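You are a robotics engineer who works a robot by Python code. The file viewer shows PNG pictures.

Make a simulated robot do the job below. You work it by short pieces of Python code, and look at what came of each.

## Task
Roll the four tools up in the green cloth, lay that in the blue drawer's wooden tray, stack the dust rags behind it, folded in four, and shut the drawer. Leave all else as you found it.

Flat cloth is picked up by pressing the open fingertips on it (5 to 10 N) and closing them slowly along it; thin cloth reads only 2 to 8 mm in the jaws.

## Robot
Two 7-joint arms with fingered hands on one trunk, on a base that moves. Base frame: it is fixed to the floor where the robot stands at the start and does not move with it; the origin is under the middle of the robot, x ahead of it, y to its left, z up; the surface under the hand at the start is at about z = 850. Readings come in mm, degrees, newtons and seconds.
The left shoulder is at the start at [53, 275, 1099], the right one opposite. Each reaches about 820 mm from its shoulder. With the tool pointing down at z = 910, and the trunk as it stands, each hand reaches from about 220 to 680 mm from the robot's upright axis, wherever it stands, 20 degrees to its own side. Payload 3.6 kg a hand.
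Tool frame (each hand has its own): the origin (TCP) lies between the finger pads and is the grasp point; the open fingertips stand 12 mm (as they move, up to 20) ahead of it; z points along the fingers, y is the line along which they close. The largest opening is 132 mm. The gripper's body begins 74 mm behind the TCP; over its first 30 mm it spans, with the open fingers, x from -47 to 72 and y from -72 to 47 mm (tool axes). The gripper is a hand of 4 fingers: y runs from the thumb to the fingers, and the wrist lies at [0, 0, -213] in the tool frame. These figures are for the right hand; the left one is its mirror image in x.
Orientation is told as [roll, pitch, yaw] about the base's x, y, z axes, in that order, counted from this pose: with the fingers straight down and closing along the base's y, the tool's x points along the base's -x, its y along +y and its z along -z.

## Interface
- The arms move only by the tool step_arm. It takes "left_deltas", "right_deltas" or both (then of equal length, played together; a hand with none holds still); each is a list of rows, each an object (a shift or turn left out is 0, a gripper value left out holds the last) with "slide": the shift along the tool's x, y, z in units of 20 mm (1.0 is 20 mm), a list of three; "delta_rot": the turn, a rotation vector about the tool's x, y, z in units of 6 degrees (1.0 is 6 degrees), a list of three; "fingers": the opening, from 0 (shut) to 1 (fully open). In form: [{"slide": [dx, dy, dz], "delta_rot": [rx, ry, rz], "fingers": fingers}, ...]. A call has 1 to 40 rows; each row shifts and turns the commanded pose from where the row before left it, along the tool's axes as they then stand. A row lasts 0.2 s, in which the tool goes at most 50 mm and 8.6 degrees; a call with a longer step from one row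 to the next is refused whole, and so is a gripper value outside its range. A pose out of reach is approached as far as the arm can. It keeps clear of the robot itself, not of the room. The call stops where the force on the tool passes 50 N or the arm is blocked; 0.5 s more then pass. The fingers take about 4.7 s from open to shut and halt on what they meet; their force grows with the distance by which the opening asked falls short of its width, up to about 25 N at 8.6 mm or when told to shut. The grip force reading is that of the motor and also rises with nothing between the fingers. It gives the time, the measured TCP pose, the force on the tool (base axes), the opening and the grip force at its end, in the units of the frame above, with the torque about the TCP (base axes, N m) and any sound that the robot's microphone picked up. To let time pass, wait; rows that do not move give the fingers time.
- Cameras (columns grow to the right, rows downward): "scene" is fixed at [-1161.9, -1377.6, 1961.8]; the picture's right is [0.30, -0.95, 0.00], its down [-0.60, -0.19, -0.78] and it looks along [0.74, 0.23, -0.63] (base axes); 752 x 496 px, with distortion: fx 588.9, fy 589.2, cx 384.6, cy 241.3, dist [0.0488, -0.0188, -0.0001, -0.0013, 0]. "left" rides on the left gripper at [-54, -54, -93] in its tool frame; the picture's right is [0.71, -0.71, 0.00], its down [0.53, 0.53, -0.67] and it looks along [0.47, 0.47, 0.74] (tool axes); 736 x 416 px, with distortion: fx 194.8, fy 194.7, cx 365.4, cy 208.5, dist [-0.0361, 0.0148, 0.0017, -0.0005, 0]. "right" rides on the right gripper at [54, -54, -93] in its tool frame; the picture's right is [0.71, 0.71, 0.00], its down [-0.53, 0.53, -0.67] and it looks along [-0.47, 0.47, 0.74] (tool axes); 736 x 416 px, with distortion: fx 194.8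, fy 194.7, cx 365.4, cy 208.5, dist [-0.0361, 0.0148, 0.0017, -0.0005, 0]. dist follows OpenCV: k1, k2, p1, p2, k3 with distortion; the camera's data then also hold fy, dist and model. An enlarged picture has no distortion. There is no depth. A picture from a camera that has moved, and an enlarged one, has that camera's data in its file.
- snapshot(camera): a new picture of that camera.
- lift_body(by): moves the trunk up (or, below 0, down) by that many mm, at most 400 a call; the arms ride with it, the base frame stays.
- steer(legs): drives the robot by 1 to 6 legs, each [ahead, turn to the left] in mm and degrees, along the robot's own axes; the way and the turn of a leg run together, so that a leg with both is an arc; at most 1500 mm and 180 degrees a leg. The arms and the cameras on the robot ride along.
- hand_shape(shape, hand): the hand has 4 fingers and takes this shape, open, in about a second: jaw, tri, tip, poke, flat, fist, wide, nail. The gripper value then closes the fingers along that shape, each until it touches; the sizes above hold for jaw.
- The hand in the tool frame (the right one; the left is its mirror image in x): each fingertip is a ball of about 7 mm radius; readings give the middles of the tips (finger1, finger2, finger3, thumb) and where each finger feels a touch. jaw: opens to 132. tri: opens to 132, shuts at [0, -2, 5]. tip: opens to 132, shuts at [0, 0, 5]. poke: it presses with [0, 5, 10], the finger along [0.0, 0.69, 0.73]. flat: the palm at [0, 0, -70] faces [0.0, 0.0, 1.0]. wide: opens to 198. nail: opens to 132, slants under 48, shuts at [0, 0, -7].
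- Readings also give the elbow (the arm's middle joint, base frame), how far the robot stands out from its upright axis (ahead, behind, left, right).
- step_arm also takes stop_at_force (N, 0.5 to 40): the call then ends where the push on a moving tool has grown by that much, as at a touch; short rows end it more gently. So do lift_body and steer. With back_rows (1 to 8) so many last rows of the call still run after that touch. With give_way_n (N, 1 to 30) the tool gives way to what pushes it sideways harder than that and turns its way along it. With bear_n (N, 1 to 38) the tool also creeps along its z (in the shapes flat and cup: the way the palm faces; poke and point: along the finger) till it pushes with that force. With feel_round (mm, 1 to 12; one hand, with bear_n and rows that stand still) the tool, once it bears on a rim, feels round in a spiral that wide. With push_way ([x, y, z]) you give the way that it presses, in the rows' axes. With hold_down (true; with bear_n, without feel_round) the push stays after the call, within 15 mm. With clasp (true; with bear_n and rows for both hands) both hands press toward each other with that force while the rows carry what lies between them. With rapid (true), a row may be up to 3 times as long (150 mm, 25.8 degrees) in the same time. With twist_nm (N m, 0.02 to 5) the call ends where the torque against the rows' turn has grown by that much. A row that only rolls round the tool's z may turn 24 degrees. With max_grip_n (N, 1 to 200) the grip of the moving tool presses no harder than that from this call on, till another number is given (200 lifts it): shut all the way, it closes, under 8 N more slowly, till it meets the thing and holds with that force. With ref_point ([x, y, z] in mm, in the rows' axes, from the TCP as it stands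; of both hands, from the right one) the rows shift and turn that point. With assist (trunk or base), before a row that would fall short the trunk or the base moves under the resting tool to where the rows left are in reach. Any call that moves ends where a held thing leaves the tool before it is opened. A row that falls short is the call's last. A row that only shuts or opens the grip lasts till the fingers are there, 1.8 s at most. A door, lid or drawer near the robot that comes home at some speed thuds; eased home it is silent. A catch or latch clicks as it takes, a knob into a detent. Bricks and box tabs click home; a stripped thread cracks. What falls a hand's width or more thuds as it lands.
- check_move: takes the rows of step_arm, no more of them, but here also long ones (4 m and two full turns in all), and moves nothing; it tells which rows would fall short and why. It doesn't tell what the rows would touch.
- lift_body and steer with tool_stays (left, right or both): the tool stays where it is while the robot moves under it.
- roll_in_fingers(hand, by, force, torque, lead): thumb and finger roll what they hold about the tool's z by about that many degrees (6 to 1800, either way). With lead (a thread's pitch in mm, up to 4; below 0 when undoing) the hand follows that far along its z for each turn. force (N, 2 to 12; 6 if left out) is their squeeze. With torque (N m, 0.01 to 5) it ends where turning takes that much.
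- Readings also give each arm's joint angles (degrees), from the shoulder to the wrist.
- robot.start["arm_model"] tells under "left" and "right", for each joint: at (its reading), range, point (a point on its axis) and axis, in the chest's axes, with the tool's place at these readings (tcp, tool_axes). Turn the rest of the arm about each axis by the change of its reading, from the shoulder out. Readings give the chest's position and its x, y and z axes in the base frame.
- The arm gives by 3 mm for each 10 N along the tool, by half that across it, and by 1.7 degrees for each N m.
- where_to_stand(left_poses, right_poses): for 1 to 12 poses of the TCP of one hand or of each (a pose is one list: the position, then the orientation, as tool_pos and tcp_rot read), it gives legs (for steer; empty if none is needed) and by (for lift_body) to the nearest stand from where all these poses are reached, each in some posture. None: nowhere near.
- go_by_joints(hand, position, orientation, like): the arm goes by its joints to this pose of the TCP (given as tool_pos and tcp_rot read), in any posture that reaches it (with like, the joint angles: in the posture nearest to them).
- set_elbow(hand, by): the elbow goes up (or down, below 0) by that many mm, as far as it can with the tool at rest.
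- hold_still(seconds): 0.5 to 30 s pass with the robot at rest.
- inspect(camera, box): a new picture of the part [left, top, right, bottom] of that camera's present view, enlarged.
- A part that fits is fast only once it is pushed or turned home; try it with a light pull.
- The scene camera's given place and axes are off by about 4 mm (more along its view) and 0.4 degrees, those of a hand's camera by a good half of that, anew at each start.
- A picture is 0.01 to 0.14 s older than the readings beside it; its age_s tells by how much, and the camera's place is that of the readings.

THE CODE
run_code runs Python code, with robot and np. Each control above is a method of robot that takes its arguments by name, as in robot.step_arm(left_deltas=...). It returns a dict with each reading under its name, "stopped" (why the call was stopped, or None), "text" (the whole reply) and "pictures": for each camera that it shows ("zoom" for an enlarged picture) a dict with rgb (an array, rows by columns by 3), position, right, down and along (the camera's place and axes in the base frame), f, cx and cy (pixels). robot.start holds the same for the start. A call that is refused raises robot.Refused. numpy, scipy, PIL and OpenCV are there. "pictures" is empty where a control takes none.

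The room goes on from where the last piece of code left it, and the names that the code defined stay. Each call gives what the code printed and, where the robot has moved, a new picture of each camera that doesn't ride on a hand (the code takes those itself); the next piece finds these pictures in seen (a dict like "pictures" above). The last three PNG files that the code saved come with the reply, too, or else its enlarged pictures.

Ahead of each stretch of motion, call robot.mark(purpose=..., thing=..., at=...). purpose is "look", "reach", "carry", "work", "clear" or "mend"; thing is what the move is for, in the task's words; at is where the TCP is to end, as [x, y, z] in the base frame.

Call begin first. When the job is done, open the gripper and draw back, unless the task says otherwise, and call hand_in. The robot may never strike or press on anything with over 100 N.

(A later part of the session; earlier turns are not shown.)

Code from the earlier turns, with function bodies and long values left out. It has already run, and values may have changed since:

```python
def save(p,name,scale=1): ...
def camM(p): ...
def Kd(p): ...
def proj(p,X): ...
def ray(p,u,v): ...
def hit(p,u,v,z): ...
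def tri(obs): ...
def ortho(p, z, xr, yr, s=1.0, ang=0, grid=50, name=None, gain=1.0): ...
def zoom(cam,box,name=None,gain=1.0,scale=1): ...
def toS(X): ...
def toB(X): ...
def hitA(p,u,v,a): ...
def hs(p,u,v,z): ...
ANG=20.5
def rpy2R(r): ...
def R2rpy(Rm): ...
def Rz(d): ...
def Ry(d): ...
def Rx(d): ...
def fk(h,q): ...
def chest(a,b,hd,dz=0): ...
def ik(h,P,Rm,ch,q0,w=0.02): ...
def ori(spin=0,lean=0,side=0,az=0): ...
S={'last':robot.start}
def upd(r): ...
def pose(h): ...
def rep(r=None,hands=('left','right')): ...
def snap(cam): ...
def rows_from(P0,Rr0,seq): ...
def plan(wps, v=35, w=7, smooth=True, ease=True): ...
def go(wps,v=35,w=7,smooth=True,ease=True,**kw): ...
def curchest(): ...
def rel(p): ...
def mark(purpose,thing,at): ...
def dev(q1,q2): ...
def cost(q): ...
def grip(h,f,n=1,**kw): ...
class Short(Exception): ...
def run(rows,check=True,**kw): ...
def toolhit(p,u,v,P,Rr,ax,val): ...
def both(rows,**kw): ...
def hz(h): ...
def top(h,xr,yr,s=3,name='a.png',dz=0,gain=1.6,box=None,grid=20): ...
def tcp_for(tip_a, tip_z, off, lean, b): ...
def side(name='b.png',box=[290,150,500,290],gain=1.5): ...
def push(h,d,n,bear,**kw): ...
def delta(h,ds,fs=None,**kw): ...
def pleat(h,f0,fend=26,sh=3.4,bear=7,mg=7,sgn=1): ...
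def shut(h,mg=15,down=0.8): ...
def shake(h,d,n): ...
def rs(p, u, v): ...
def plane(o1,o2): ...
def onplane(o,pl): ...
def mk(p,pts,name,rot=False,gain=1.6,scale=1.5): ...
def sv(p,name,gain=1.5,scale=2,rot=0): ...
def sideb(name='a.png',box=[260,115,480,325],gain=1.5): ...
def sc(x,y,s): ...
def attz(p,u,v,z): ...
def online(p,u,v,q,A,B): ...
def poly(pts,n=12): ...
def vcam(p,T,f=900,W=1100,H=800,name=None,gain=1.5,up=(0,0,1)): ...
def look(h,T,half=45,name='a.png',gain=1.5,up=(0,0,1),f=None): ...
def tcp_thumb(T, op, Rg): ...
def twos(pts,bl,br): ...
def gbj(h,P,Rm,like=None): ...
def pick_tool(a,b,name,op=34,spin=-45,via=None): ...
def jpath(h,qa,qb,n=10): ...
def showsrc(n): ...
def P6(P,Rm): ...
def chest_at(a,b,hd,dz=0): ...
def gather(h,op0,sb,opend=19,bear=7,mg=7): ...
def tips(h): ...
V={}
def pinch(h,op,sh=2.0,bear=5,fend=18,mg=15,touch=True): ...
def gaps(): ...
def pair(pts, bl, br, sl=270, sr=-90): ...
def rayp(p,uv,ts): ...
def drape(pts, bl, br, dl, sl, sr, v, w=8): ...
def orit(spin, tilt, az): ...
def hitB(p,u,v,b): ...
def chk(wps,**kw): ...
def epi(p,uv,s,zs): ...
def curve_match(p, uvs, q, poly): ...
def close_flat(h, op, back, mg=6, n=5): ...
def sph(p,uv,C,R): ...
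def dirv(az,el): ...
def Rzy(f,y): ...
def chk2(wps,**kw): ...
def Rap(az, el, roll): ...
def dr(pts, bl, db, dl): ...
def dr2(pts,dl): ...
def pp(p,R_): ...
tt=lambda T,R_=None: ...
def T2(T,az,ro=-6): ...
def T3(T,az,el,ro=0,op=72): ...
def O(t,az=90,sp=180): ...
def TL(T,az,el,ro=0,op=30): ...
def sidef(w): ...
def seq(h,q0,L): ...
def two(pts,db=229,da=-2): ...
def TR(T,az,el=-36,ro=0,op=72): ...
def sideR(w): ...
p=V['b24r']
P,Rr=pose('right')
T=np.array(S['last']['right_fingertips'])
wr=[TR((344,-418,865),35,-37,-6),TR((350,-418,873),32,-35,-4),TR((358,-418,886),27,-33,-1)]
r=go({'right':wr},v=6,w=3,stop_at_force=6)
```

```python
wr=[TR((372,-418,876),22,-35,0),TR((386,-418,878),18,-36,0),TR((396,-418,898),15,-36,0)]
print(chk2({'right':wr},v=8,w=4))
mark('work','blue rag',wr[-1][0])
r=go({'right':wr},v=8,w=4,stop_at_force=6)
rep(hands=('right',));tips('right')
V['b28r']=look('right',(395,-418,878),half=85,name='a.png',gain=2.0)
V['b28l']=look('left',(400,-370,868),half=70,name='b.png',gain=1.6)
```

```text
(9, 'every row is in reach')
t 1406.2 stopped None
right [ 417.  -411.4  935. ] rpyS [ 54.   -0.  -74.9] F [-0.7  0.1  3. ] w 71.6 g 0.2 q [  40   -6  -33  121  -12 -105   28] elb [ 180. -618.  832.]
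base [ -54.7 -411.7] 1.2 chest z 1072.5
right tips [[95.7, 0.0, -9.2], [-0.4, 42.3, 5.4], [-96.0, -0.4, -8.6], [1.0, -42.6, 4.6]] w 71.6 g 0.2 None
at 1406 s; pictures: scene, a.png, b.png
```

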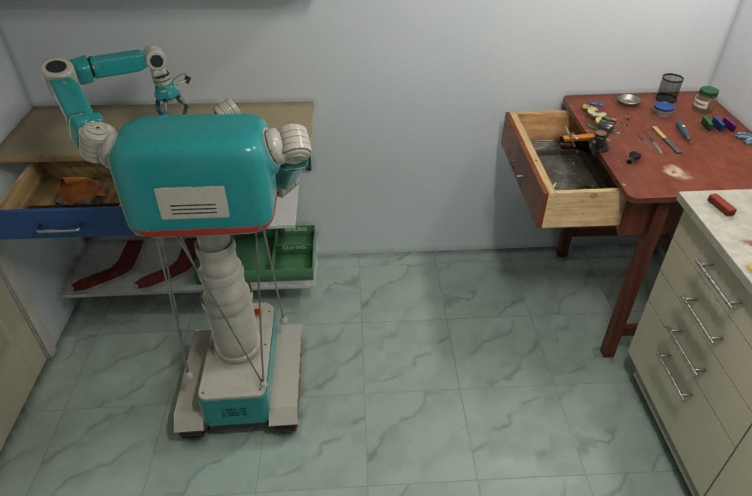

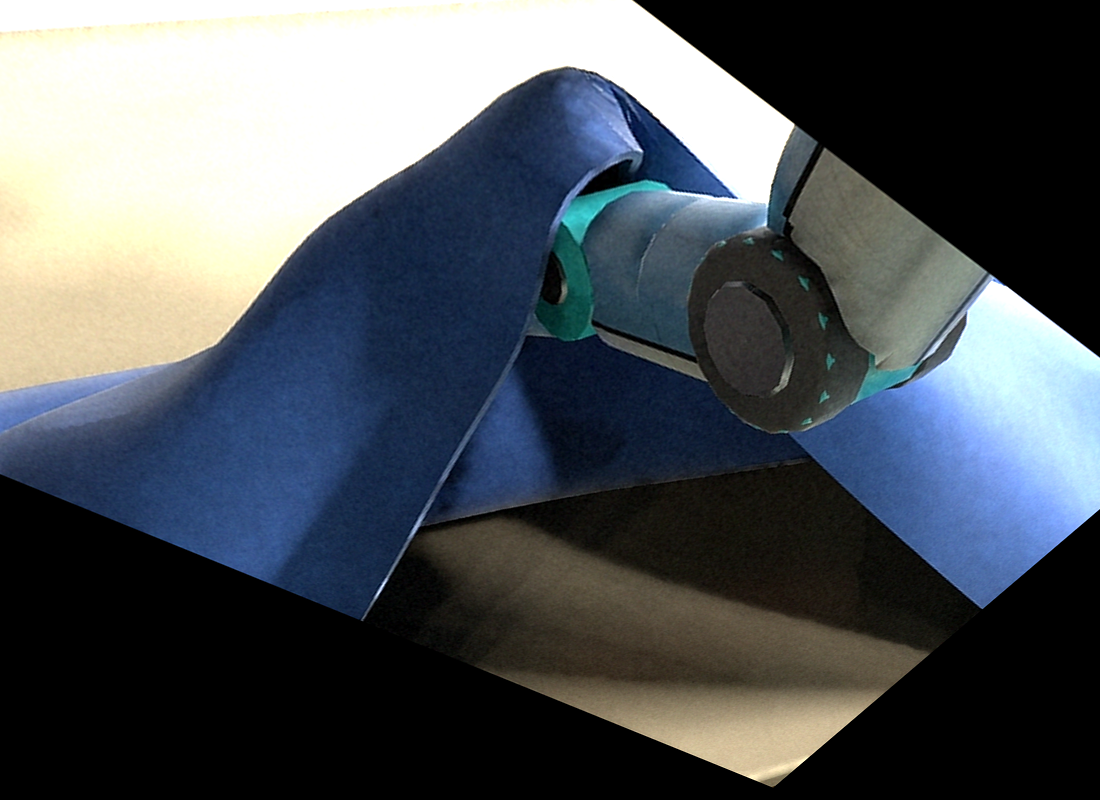

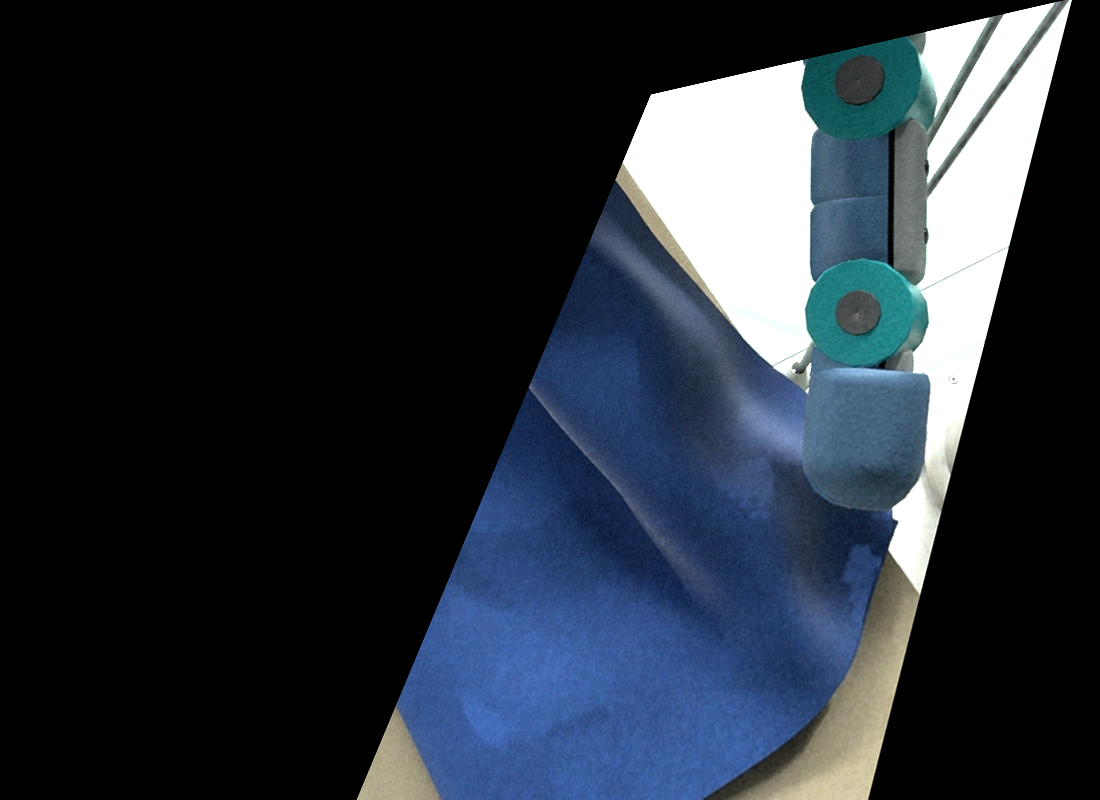

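```python
wr=[TR((378,-418,897),18,-36,0),TR((360,-419,890),24,-36,0),TR((346,-423,874),32,-36,0),TR((326,-436,866),44,-36,0)]
print(chk2({'right':wr},v=9,w=4))
mark('clear','blue rag',wr[-1][0])
r=go({'right':wr},v=9,w=4,stop_at_force=6)
rep(hands=('right',));tips('right')
V['b29r']=look('right',(380,-418,870),half=85,name='a.png',gain=2.0)
V['b29l']=look('left',(390,-370,868),half=70,name='b.png',gain=1.6)
```

```text
(11, 'every row is in reach')
t 1409.9 stopped None
right [ 342.2 -421.   903.5] rpyS [ 53.7   0.1 -46.2] F [-1.3  0.3  3. ] w 71.6 g 0.0 q [ 27   5 -31 137  15 -98  11] elb [ 137. -686.  795.]
base [ -54.7 -411.7] 1.2 chest z 1072.5
right tips [[95.7, 0.0, -9.2], [-0.4, 42.3, 5.4], [-96.0, -0.4, -8.6], [1.0, -42.6, 4.6]] w 71.6 g 0.0 None
at 1410 s; pictures: scene, a.png, b.png
```

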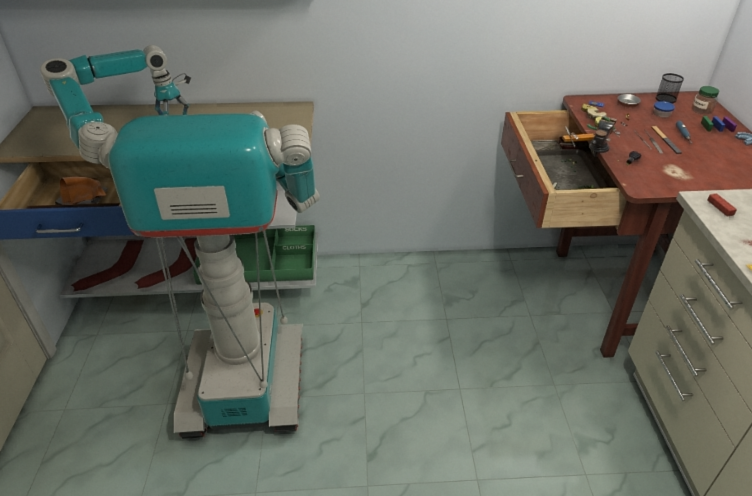

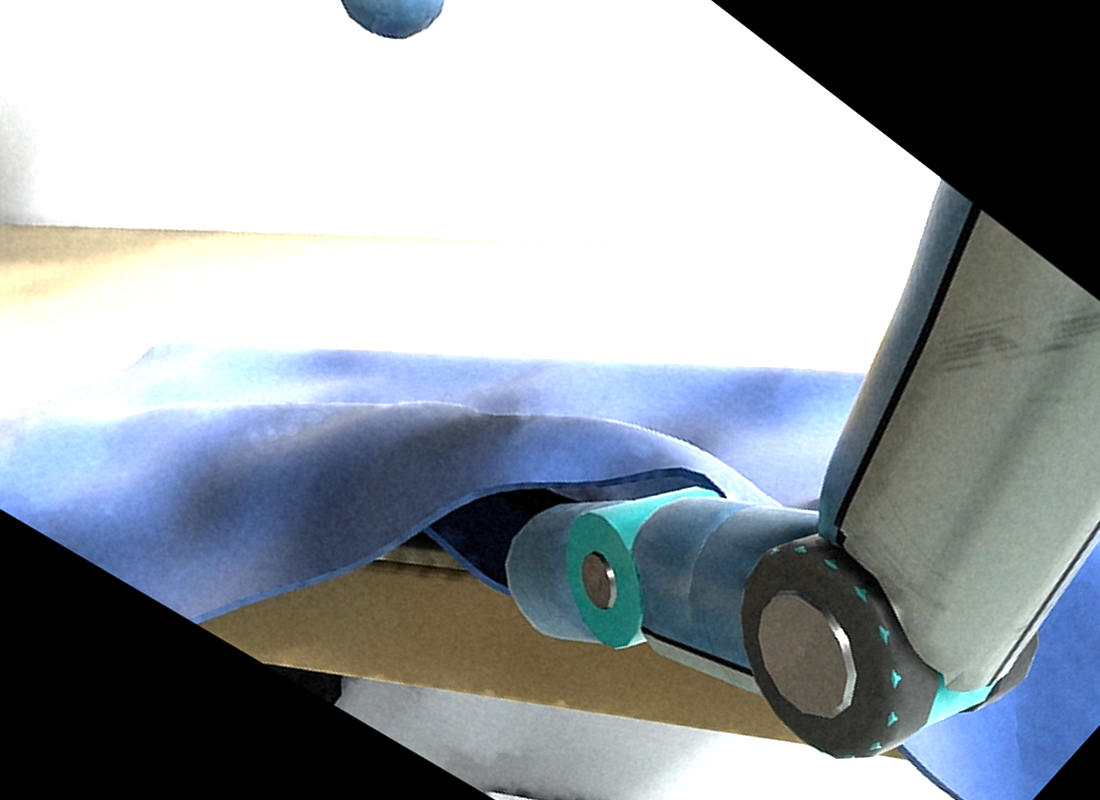

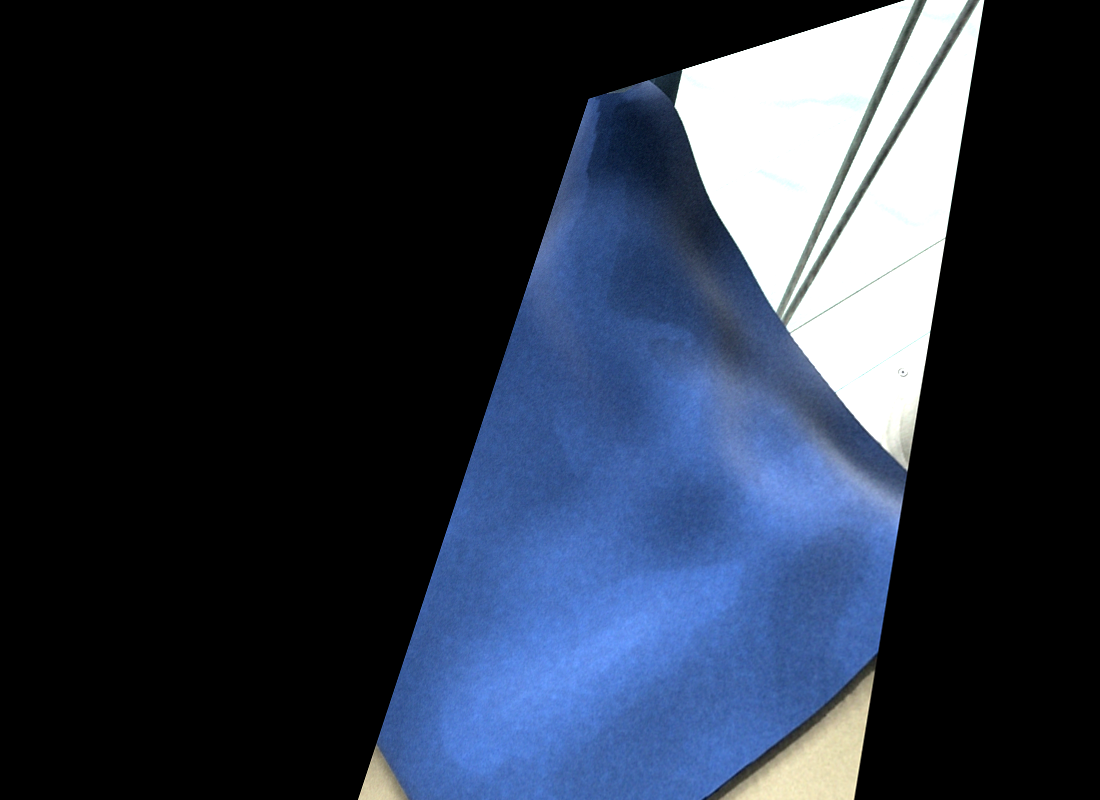

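```python
RC=ori(358)
W={'right':[TR((312,-452,862),52,-40,0),((318,-485,903),Rap(56,-44,0),40),((318,-498,903),Rap(56,-45,0),36),((318,-498,903),Rap(56,-45,0),36)],
   'left':[((394,-245,968),orit(357,5,270),56),((393,-310,960),orit(357,3,270),66),((392,-390,940),RC,68),((392,-414,908),RC,68)]}
print(chk2(W,v=[10,22,28,18],w=6))
mark('reach','blue rag',(392,-414,864))
r=go(W,v=[10,22,28,18],w=6)
rep()
V['b30r']=look('right',(370,-418,865),half=60,name='a.png',gain=1.7)
p=snap('left');ortho(p,854,(290,490),(-600,-260),3.2,ang=ANG,name='b.png',gain=1.5,grid=20)
V['b30l']=look('left',(385,-414,860),half=110,name='c.png',gain=1.6)
```

```text
(12, 'every row is in reach')
t 1412.9 stopped None
left [ 391.6 -414.   907.7] rpyS [-0.  -0.1 -2. ] F [ 1.7 -0.4  0.9] w 67.7 g 0.1 q [104  25 -83  84 102 -83 166] elb [ 302. -140. 1153.]
right [ 317.9 -498.   902.2] rpyS [ 45.6  -0.1 -33.8] F [-1.3  0.2  2.7] w 35.6 g 0.1 q [ 30  25 -20 143  48 -99  12] elb [ 162. -796.  830.]
base [ -54.7 -411.7] 1.2 chest z 1072.4
at 1413 s; pictures: scene, a.png, b.png, c.png
```

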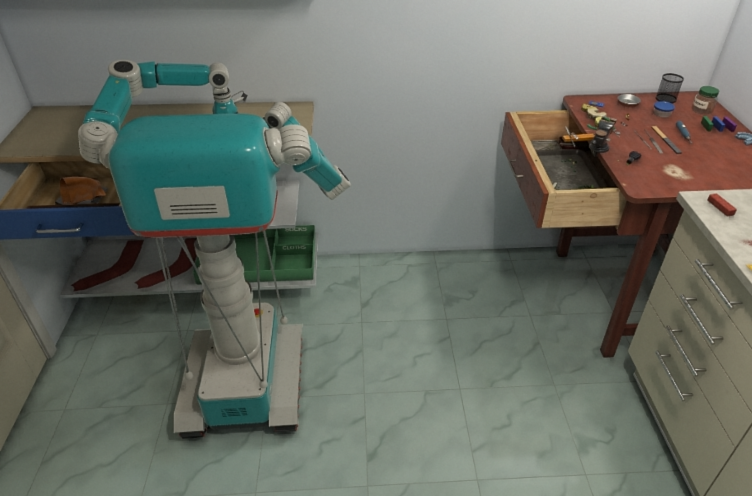

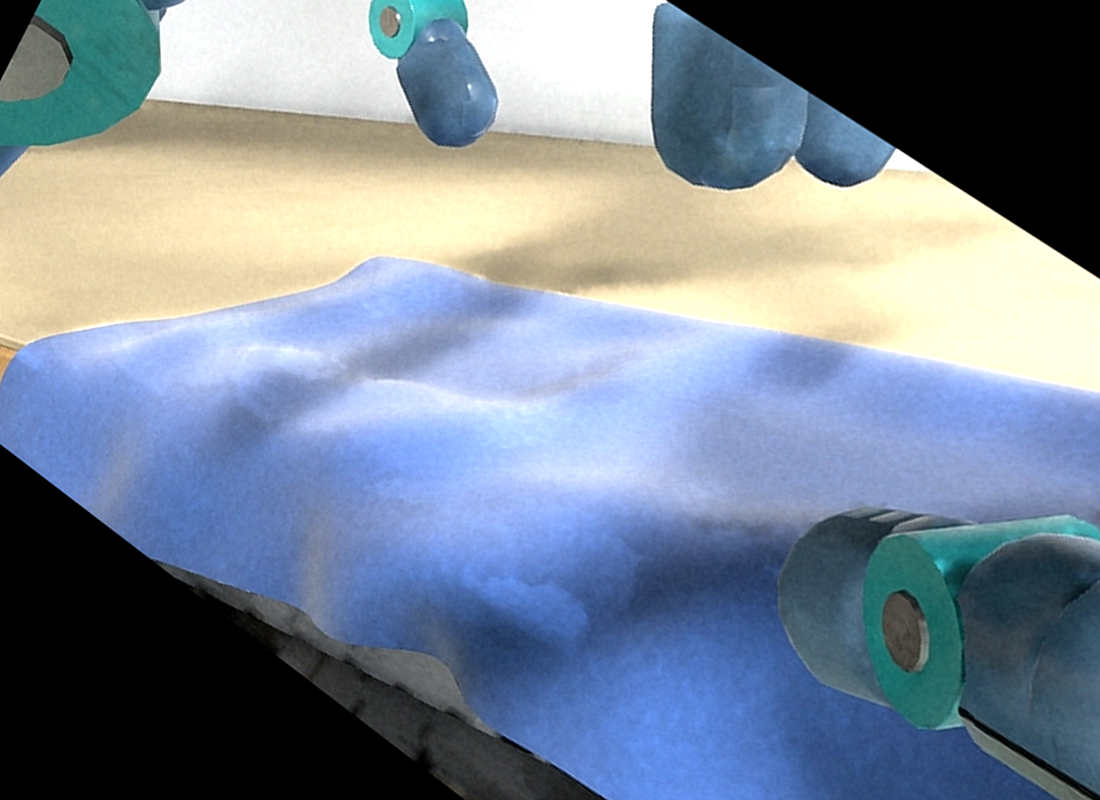

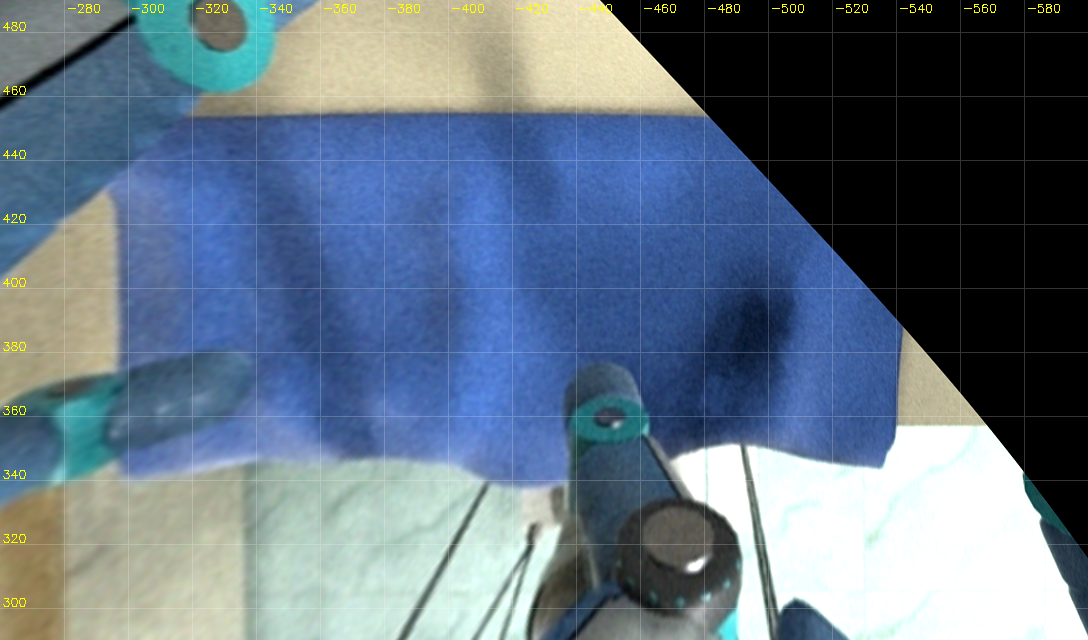

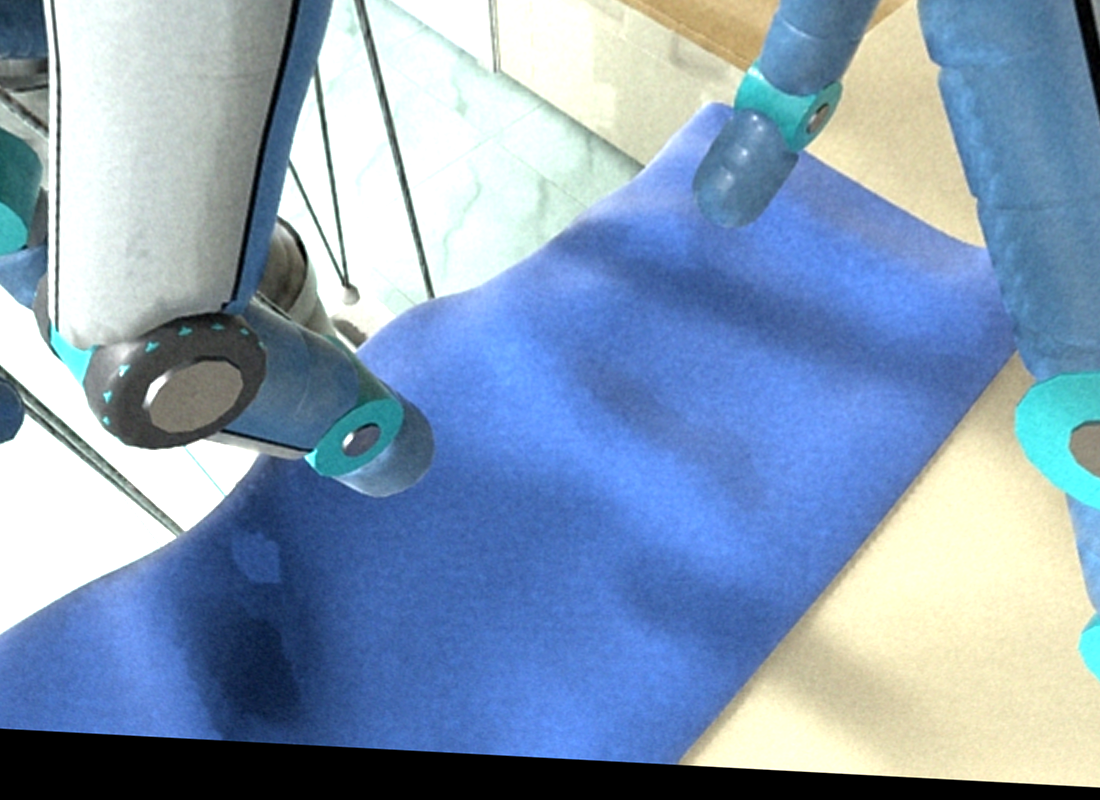

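```python
r=go({'left':[((396,-419,872),RC,68)]},v=14)
mark('work','blue rag',(396,-405,862))
r=delta('left',[[0,0,-3]]*6,stop_at_force=2.5);print('touch',toS(pose('left')[0]).round(1),r.get('left_touch'))
V['b31l0']=snap('left');V['b31r0']=snap('right')
r=pleat('left',68,fend=44,sh=2.0,bear=5);rep(hands=('left',));tips('left')
V['b31r']=look('right',(380,-470,862),half=100,name='a.png',gain=1.7)
p=snap('left');ortho(p,850,(290,490),(-600,-260),3.2,ang=ANG,name='b.png',gain=1.5,grid=20)
V['b31l']=look('left',(385,-380,860),half=110,name='c.png',gain=1.6)
```

```text
touch [ 396.1 -418.9  861.7] None
t 1418.2 stopped None
left [ 396.  -408.5  860.5] rpyS [-0.5 -0.2 -2.1] F [ 2.1 -2.7  6.1] w 41.8 g 0.1 q [ 99  24 -85  84  98 -79 166] elb [ 307. -135. 1125.]
base [ -54.7 -411.7] 1.2 chest z 1072.4
left tips [[-87.9, -0.3, -3.2], [0.1, 22.8, 4.1], [88.8, -0.2, -3.6], [0.8, -27.0, 5.4]] w 41.8 g 0.1 None
at 1418 s; pictures: scene, a.png, b.png, c.png
```

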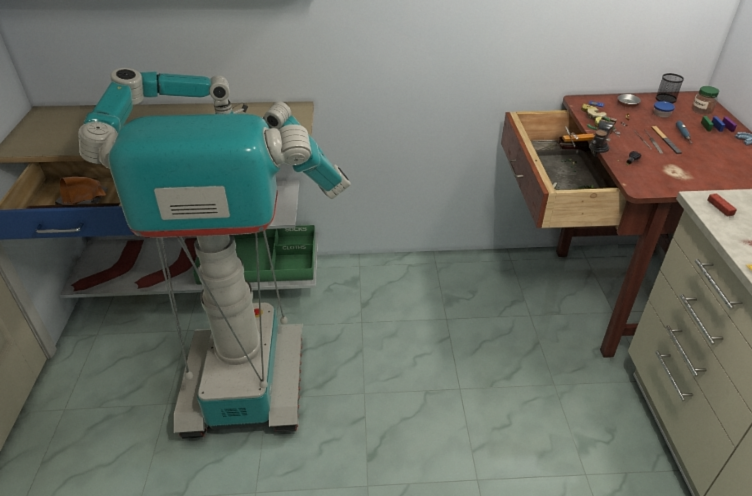

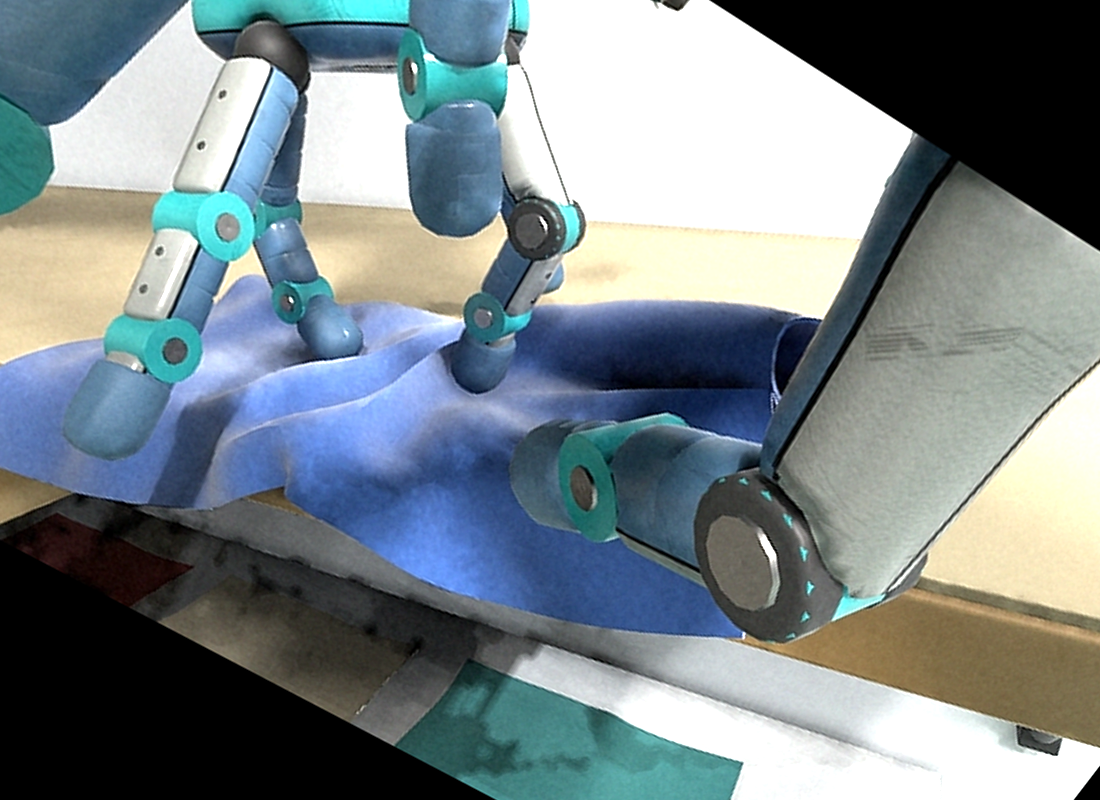

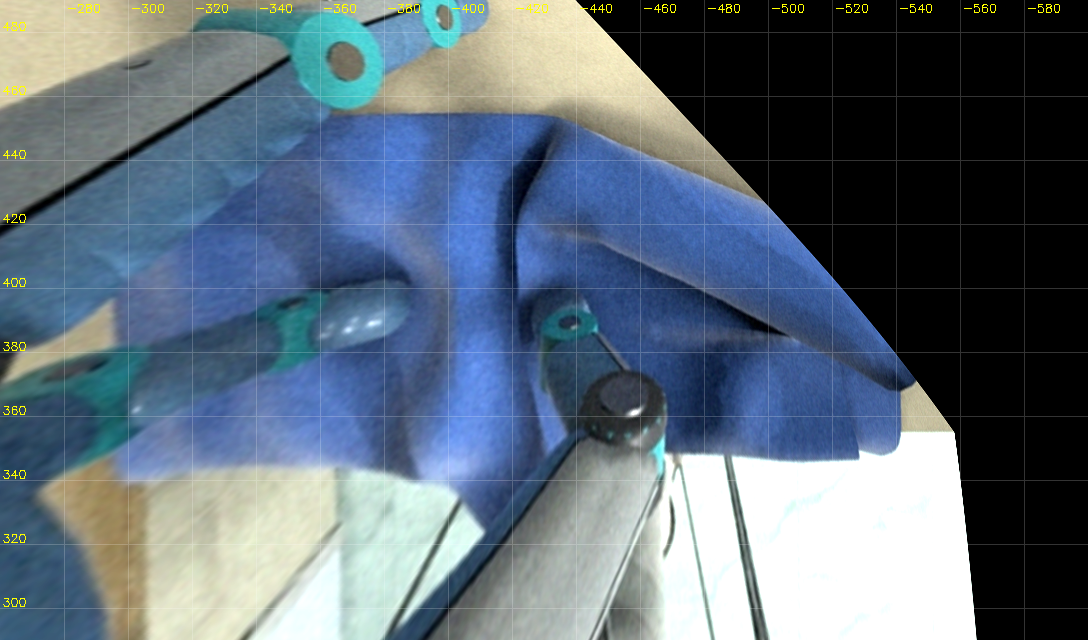

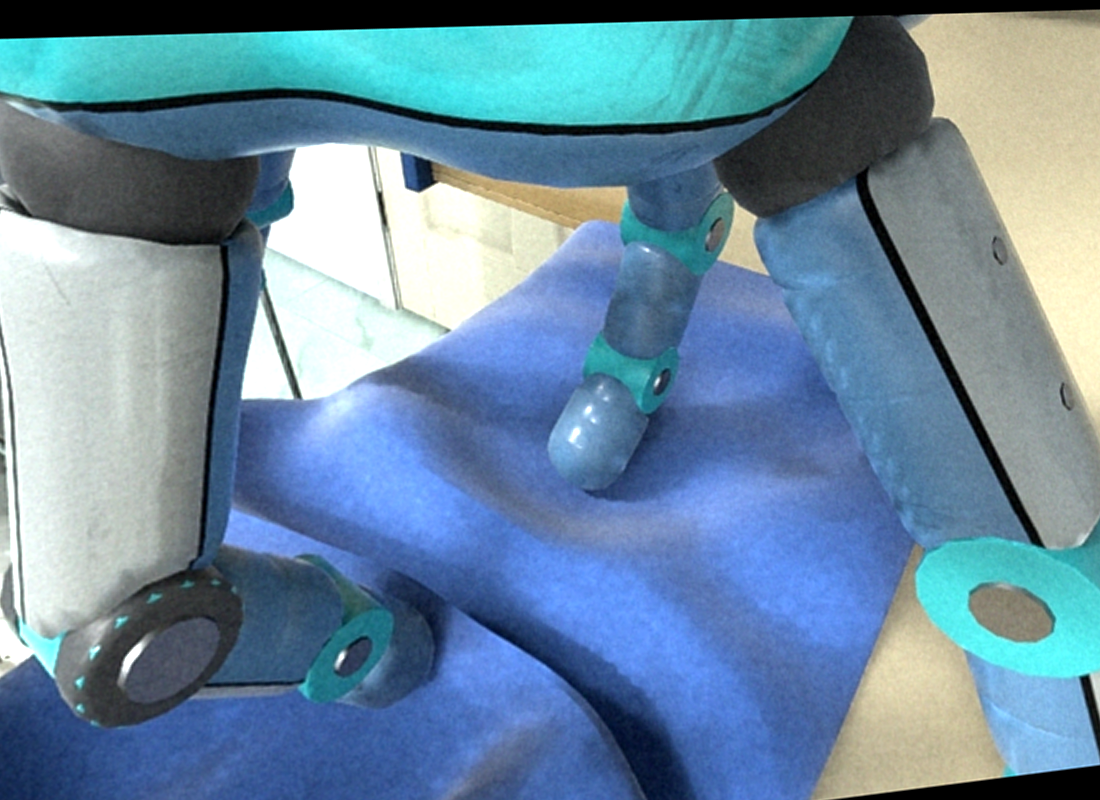

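```python
mark('mend','blue rag',(396,-420,862))
rows=[{'slide':[0,-2.0/20,0],'fingers':float(f/132)} for f in (48,52,56,60,64,68,72)]+[{}]
r=upd(robot.step_arm(left_deltas=rows,bear_n=4,max_grip_n=10))
rep(hands=('left',));tips('left')
V['b32r']=look('right',(380,-470,862),half=100,name='a.png',gain=1.7)
p=snap('left');ortho(p,850,(290,490),(-600,-260),3.2,ang=ANG,name='b.png',gain=1.5,grid=20)
```

```text
t 1420.3 stopped None
left [ 395.5 -420.8  859.7] rpyS [ 0.  -0.1 -2.1] F [ 1.4 -1.1  2.6] w 55.1 g 4.3 q [ 99  22 -85  82  98 -79 166] elb [ 306. -149. 1123.]
base [ -54.7 -411.7] 1.2 chest z 1072.3
left tips [[-90.0, -0.8, -5.4], [-1.2, 26.0, 1.7], [91.6, -0.5, -4.4], [0.0, -32.9, 3.1]] w 55.1 g 4.3 None
at 1421 s; pictures: scene, a.png, b.png
```

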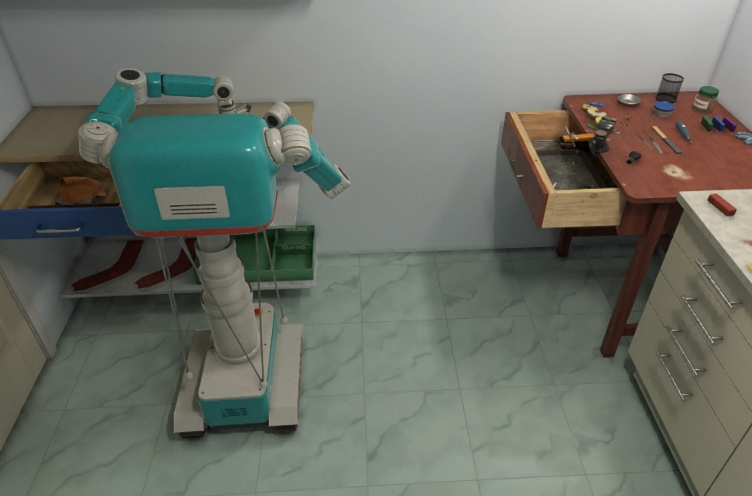

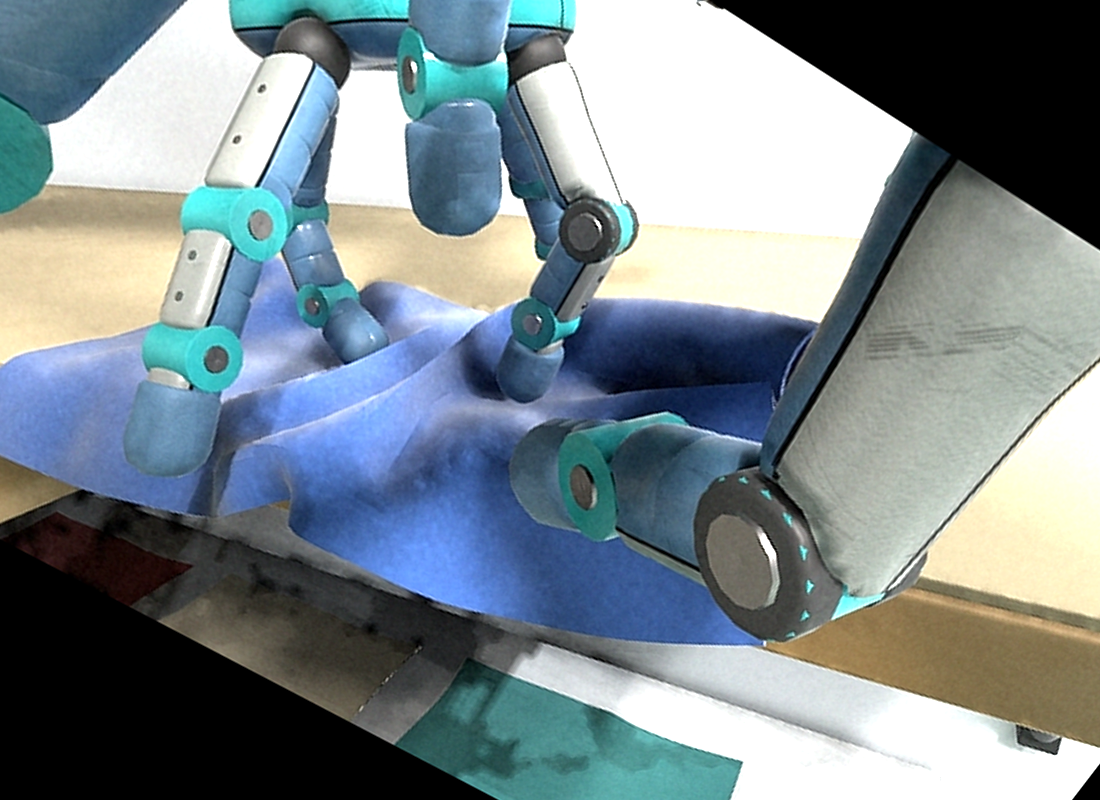

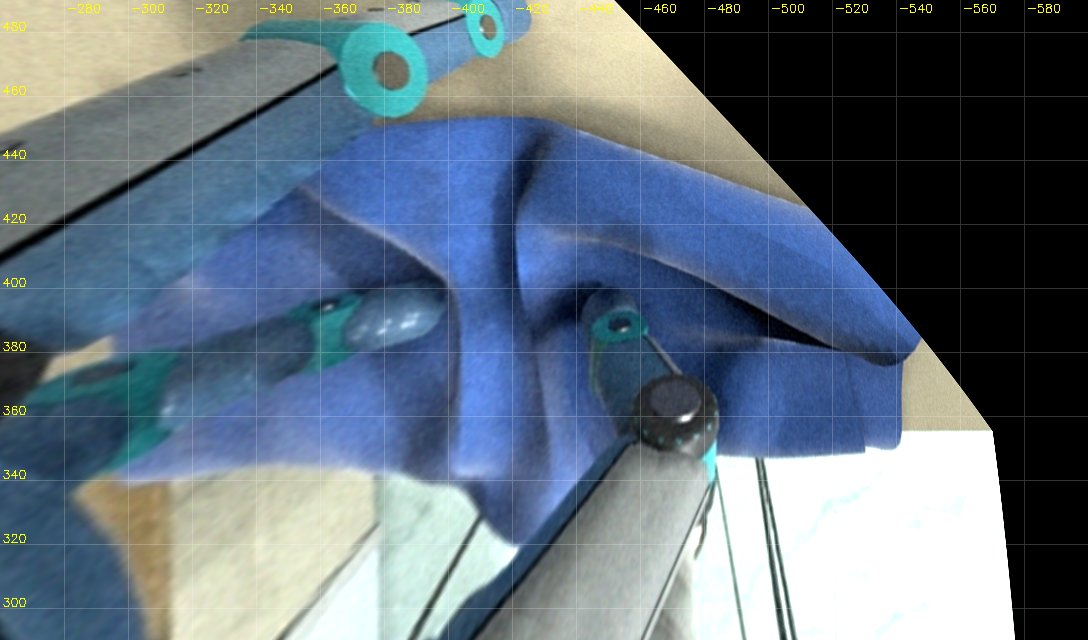

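```python
mark('mend','blue rag',(392,-470,915))
r=go({'left':[((395.5,-421,880),RC,55),((394,-440,935),RC,30)]},v=[8,18])
rep(hands=('left',));tips('left')
V['b33r']=look('right',(385,-480,862),half=100,name='a.png',gain=1.7)
p=snap('left');ortho(p,850,(290,490),(-600,-260),3.2,ang=ANG,name='b.png',gain=1.5,grid=20)
V['b33l']=look('left',(400,-480,860),half=110,name='c.png',gain=1.6)
```

```text
t 1422.7 stopped None
left [ 394.4 -440.8  934.9] rpyS [-0.1  0.4 -2. ] F [ 1.7 -0.5  0.9] w 31.3 g 0.0 q [106  20 -79  77 104 -87 164] elb [ 299. -168. 1159.]
base [ -54.6 -411.6] 1.2 chest z 1072.3
left tips [[-94.0, 0.1, -8.2], [-0.7, 19.3, 4.1], [92.6, -0.2, -6.1], [0.0, -20.9, 5.1]] w 31.3 g 0.0 None
at 1423 s; pictures: scene, a.png, b.png, c.png
```

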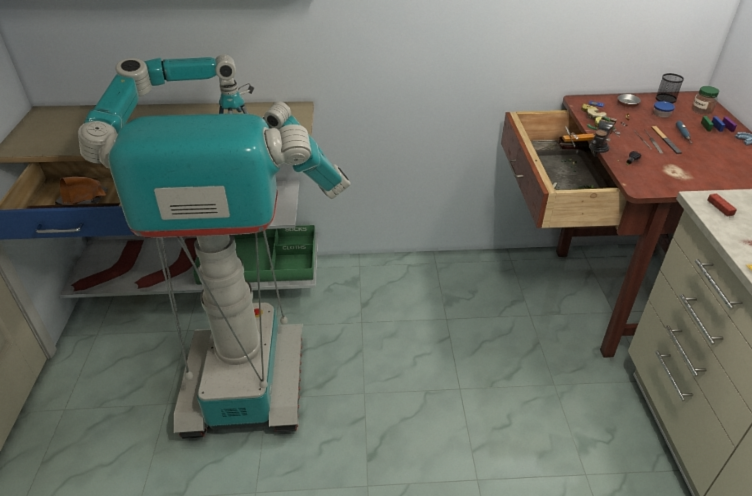

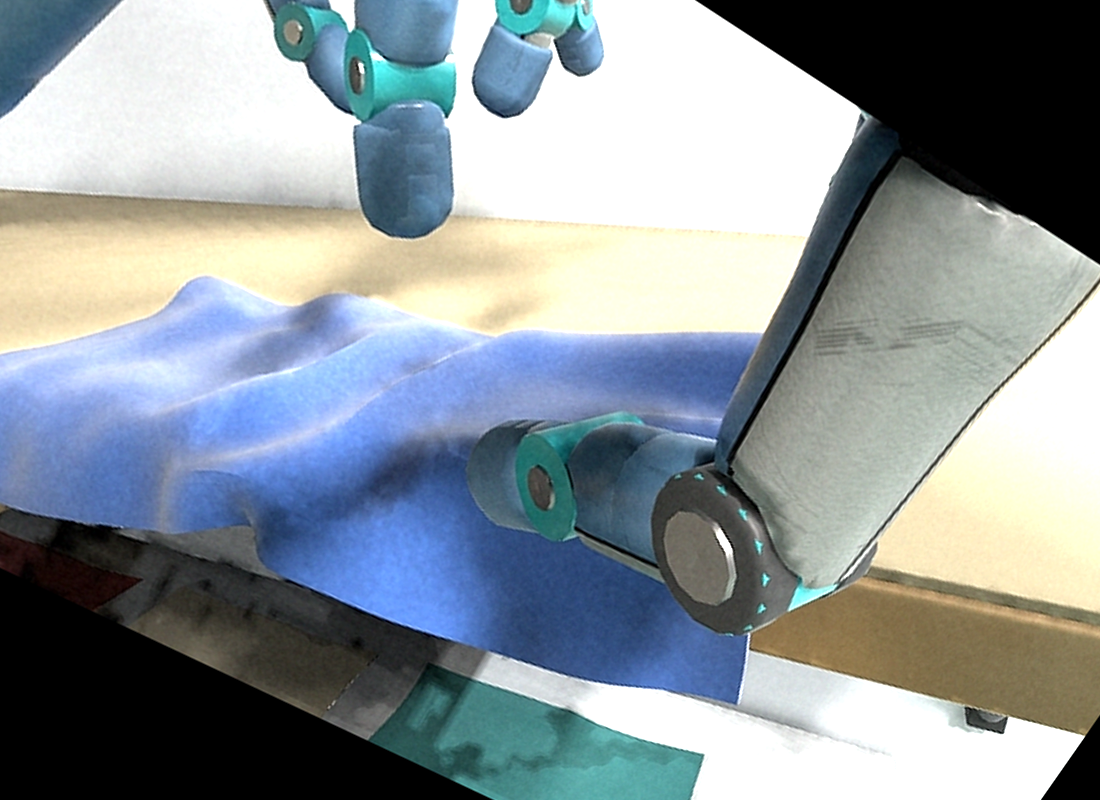

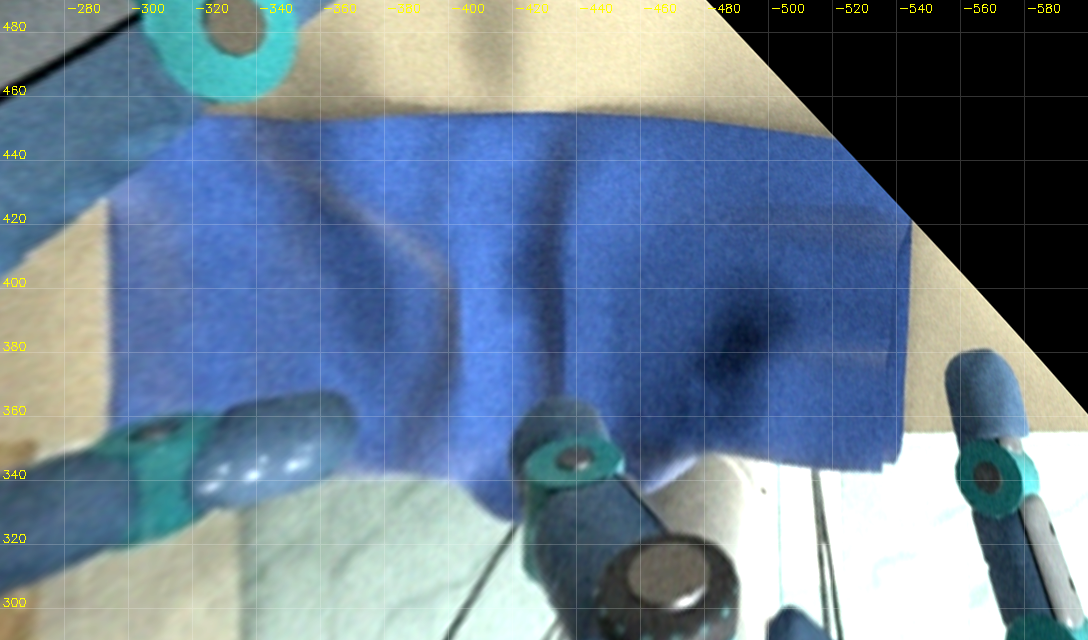

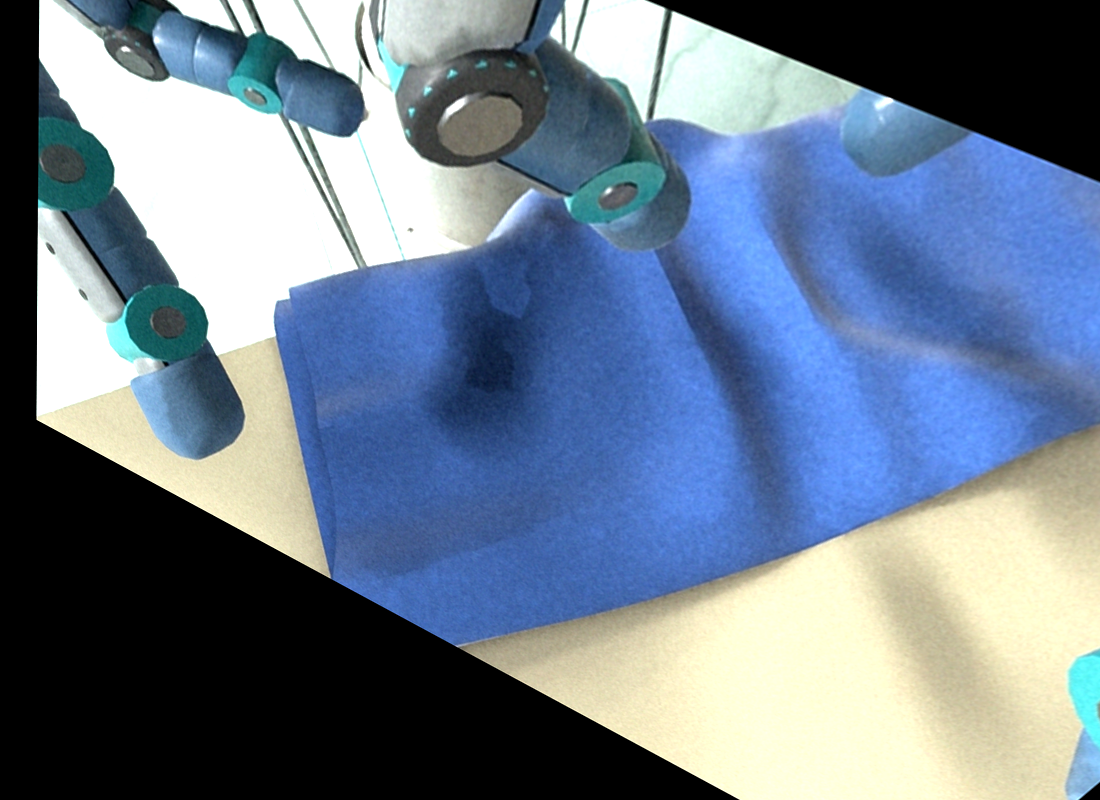

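```python
RPin=Rap(-30,-45,0)
def TLp(T,R_,op=30): return (tcp_thumb(T,op,R_),R_,op)
RV=ori(270)
W={'left':[((392,-380,945),orit(315,15,320),30),TLp((390,-352,905),Rap(-22,-52,0)),TLp((390,-354,876),RPin)],
   'right':[((345,-520,935),Rap(45,-52,0),32),((410,-525,930),Rap(15,-75,0),32),((436,-522,900),RV,32)]}
print(chk2(W,v=22,w=7))
mark('reach','blue rag',(436,-522,866))
r=go(W,v=22,w=7,stop_at_force=6)
rep()
p=snap('right');ortho(p,860,(320,500),(-600,-380),4.5,ang=ANG,name='a.png',gain=1.5,grid=20)
V['b34r']=look('right',(430,-520,862),half=70,name='b.png',gain=1.6)
V['b34l']=look('left',(400,-380,860),half=110,name='c.png',gain=1.6)
```

```text
(21, 'every row is in reach')
t 1428.2 stopped stopped in row 18 (left hand): the force on the tool changed by as much as was asked (hand on the other arm); the commanded pose now lies on the row's line, as far along as the tool got
left [ 405.  -358.8  925.4] rpyS [  35.    -4.3 -103.2] F [3.  0.7 1.1] w 29.5 g 0.0 q [103  44 -88 121  62 -68  95] elb [ 281.  -39. 1176.]
right [ 399.5 -523.9  928.8] rpyS [ 17.9   0.5 -70.3] F [-1.9 -1.4  1.5] w 32.0 g 0.1 q [  67   38  -40  117   67 -109   58] elb [ 286. -801. 1003.]
base [ -54.7 -411.7] 1.2 chest z 1072.0
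left_touch [[-93.2, -5.3, -16.8], None, None, None]
right_touch [[81.9, 5.7, -19.7], None, None, None]
at 1428 s; pictures: scene, a.png, b.png, c.png
```

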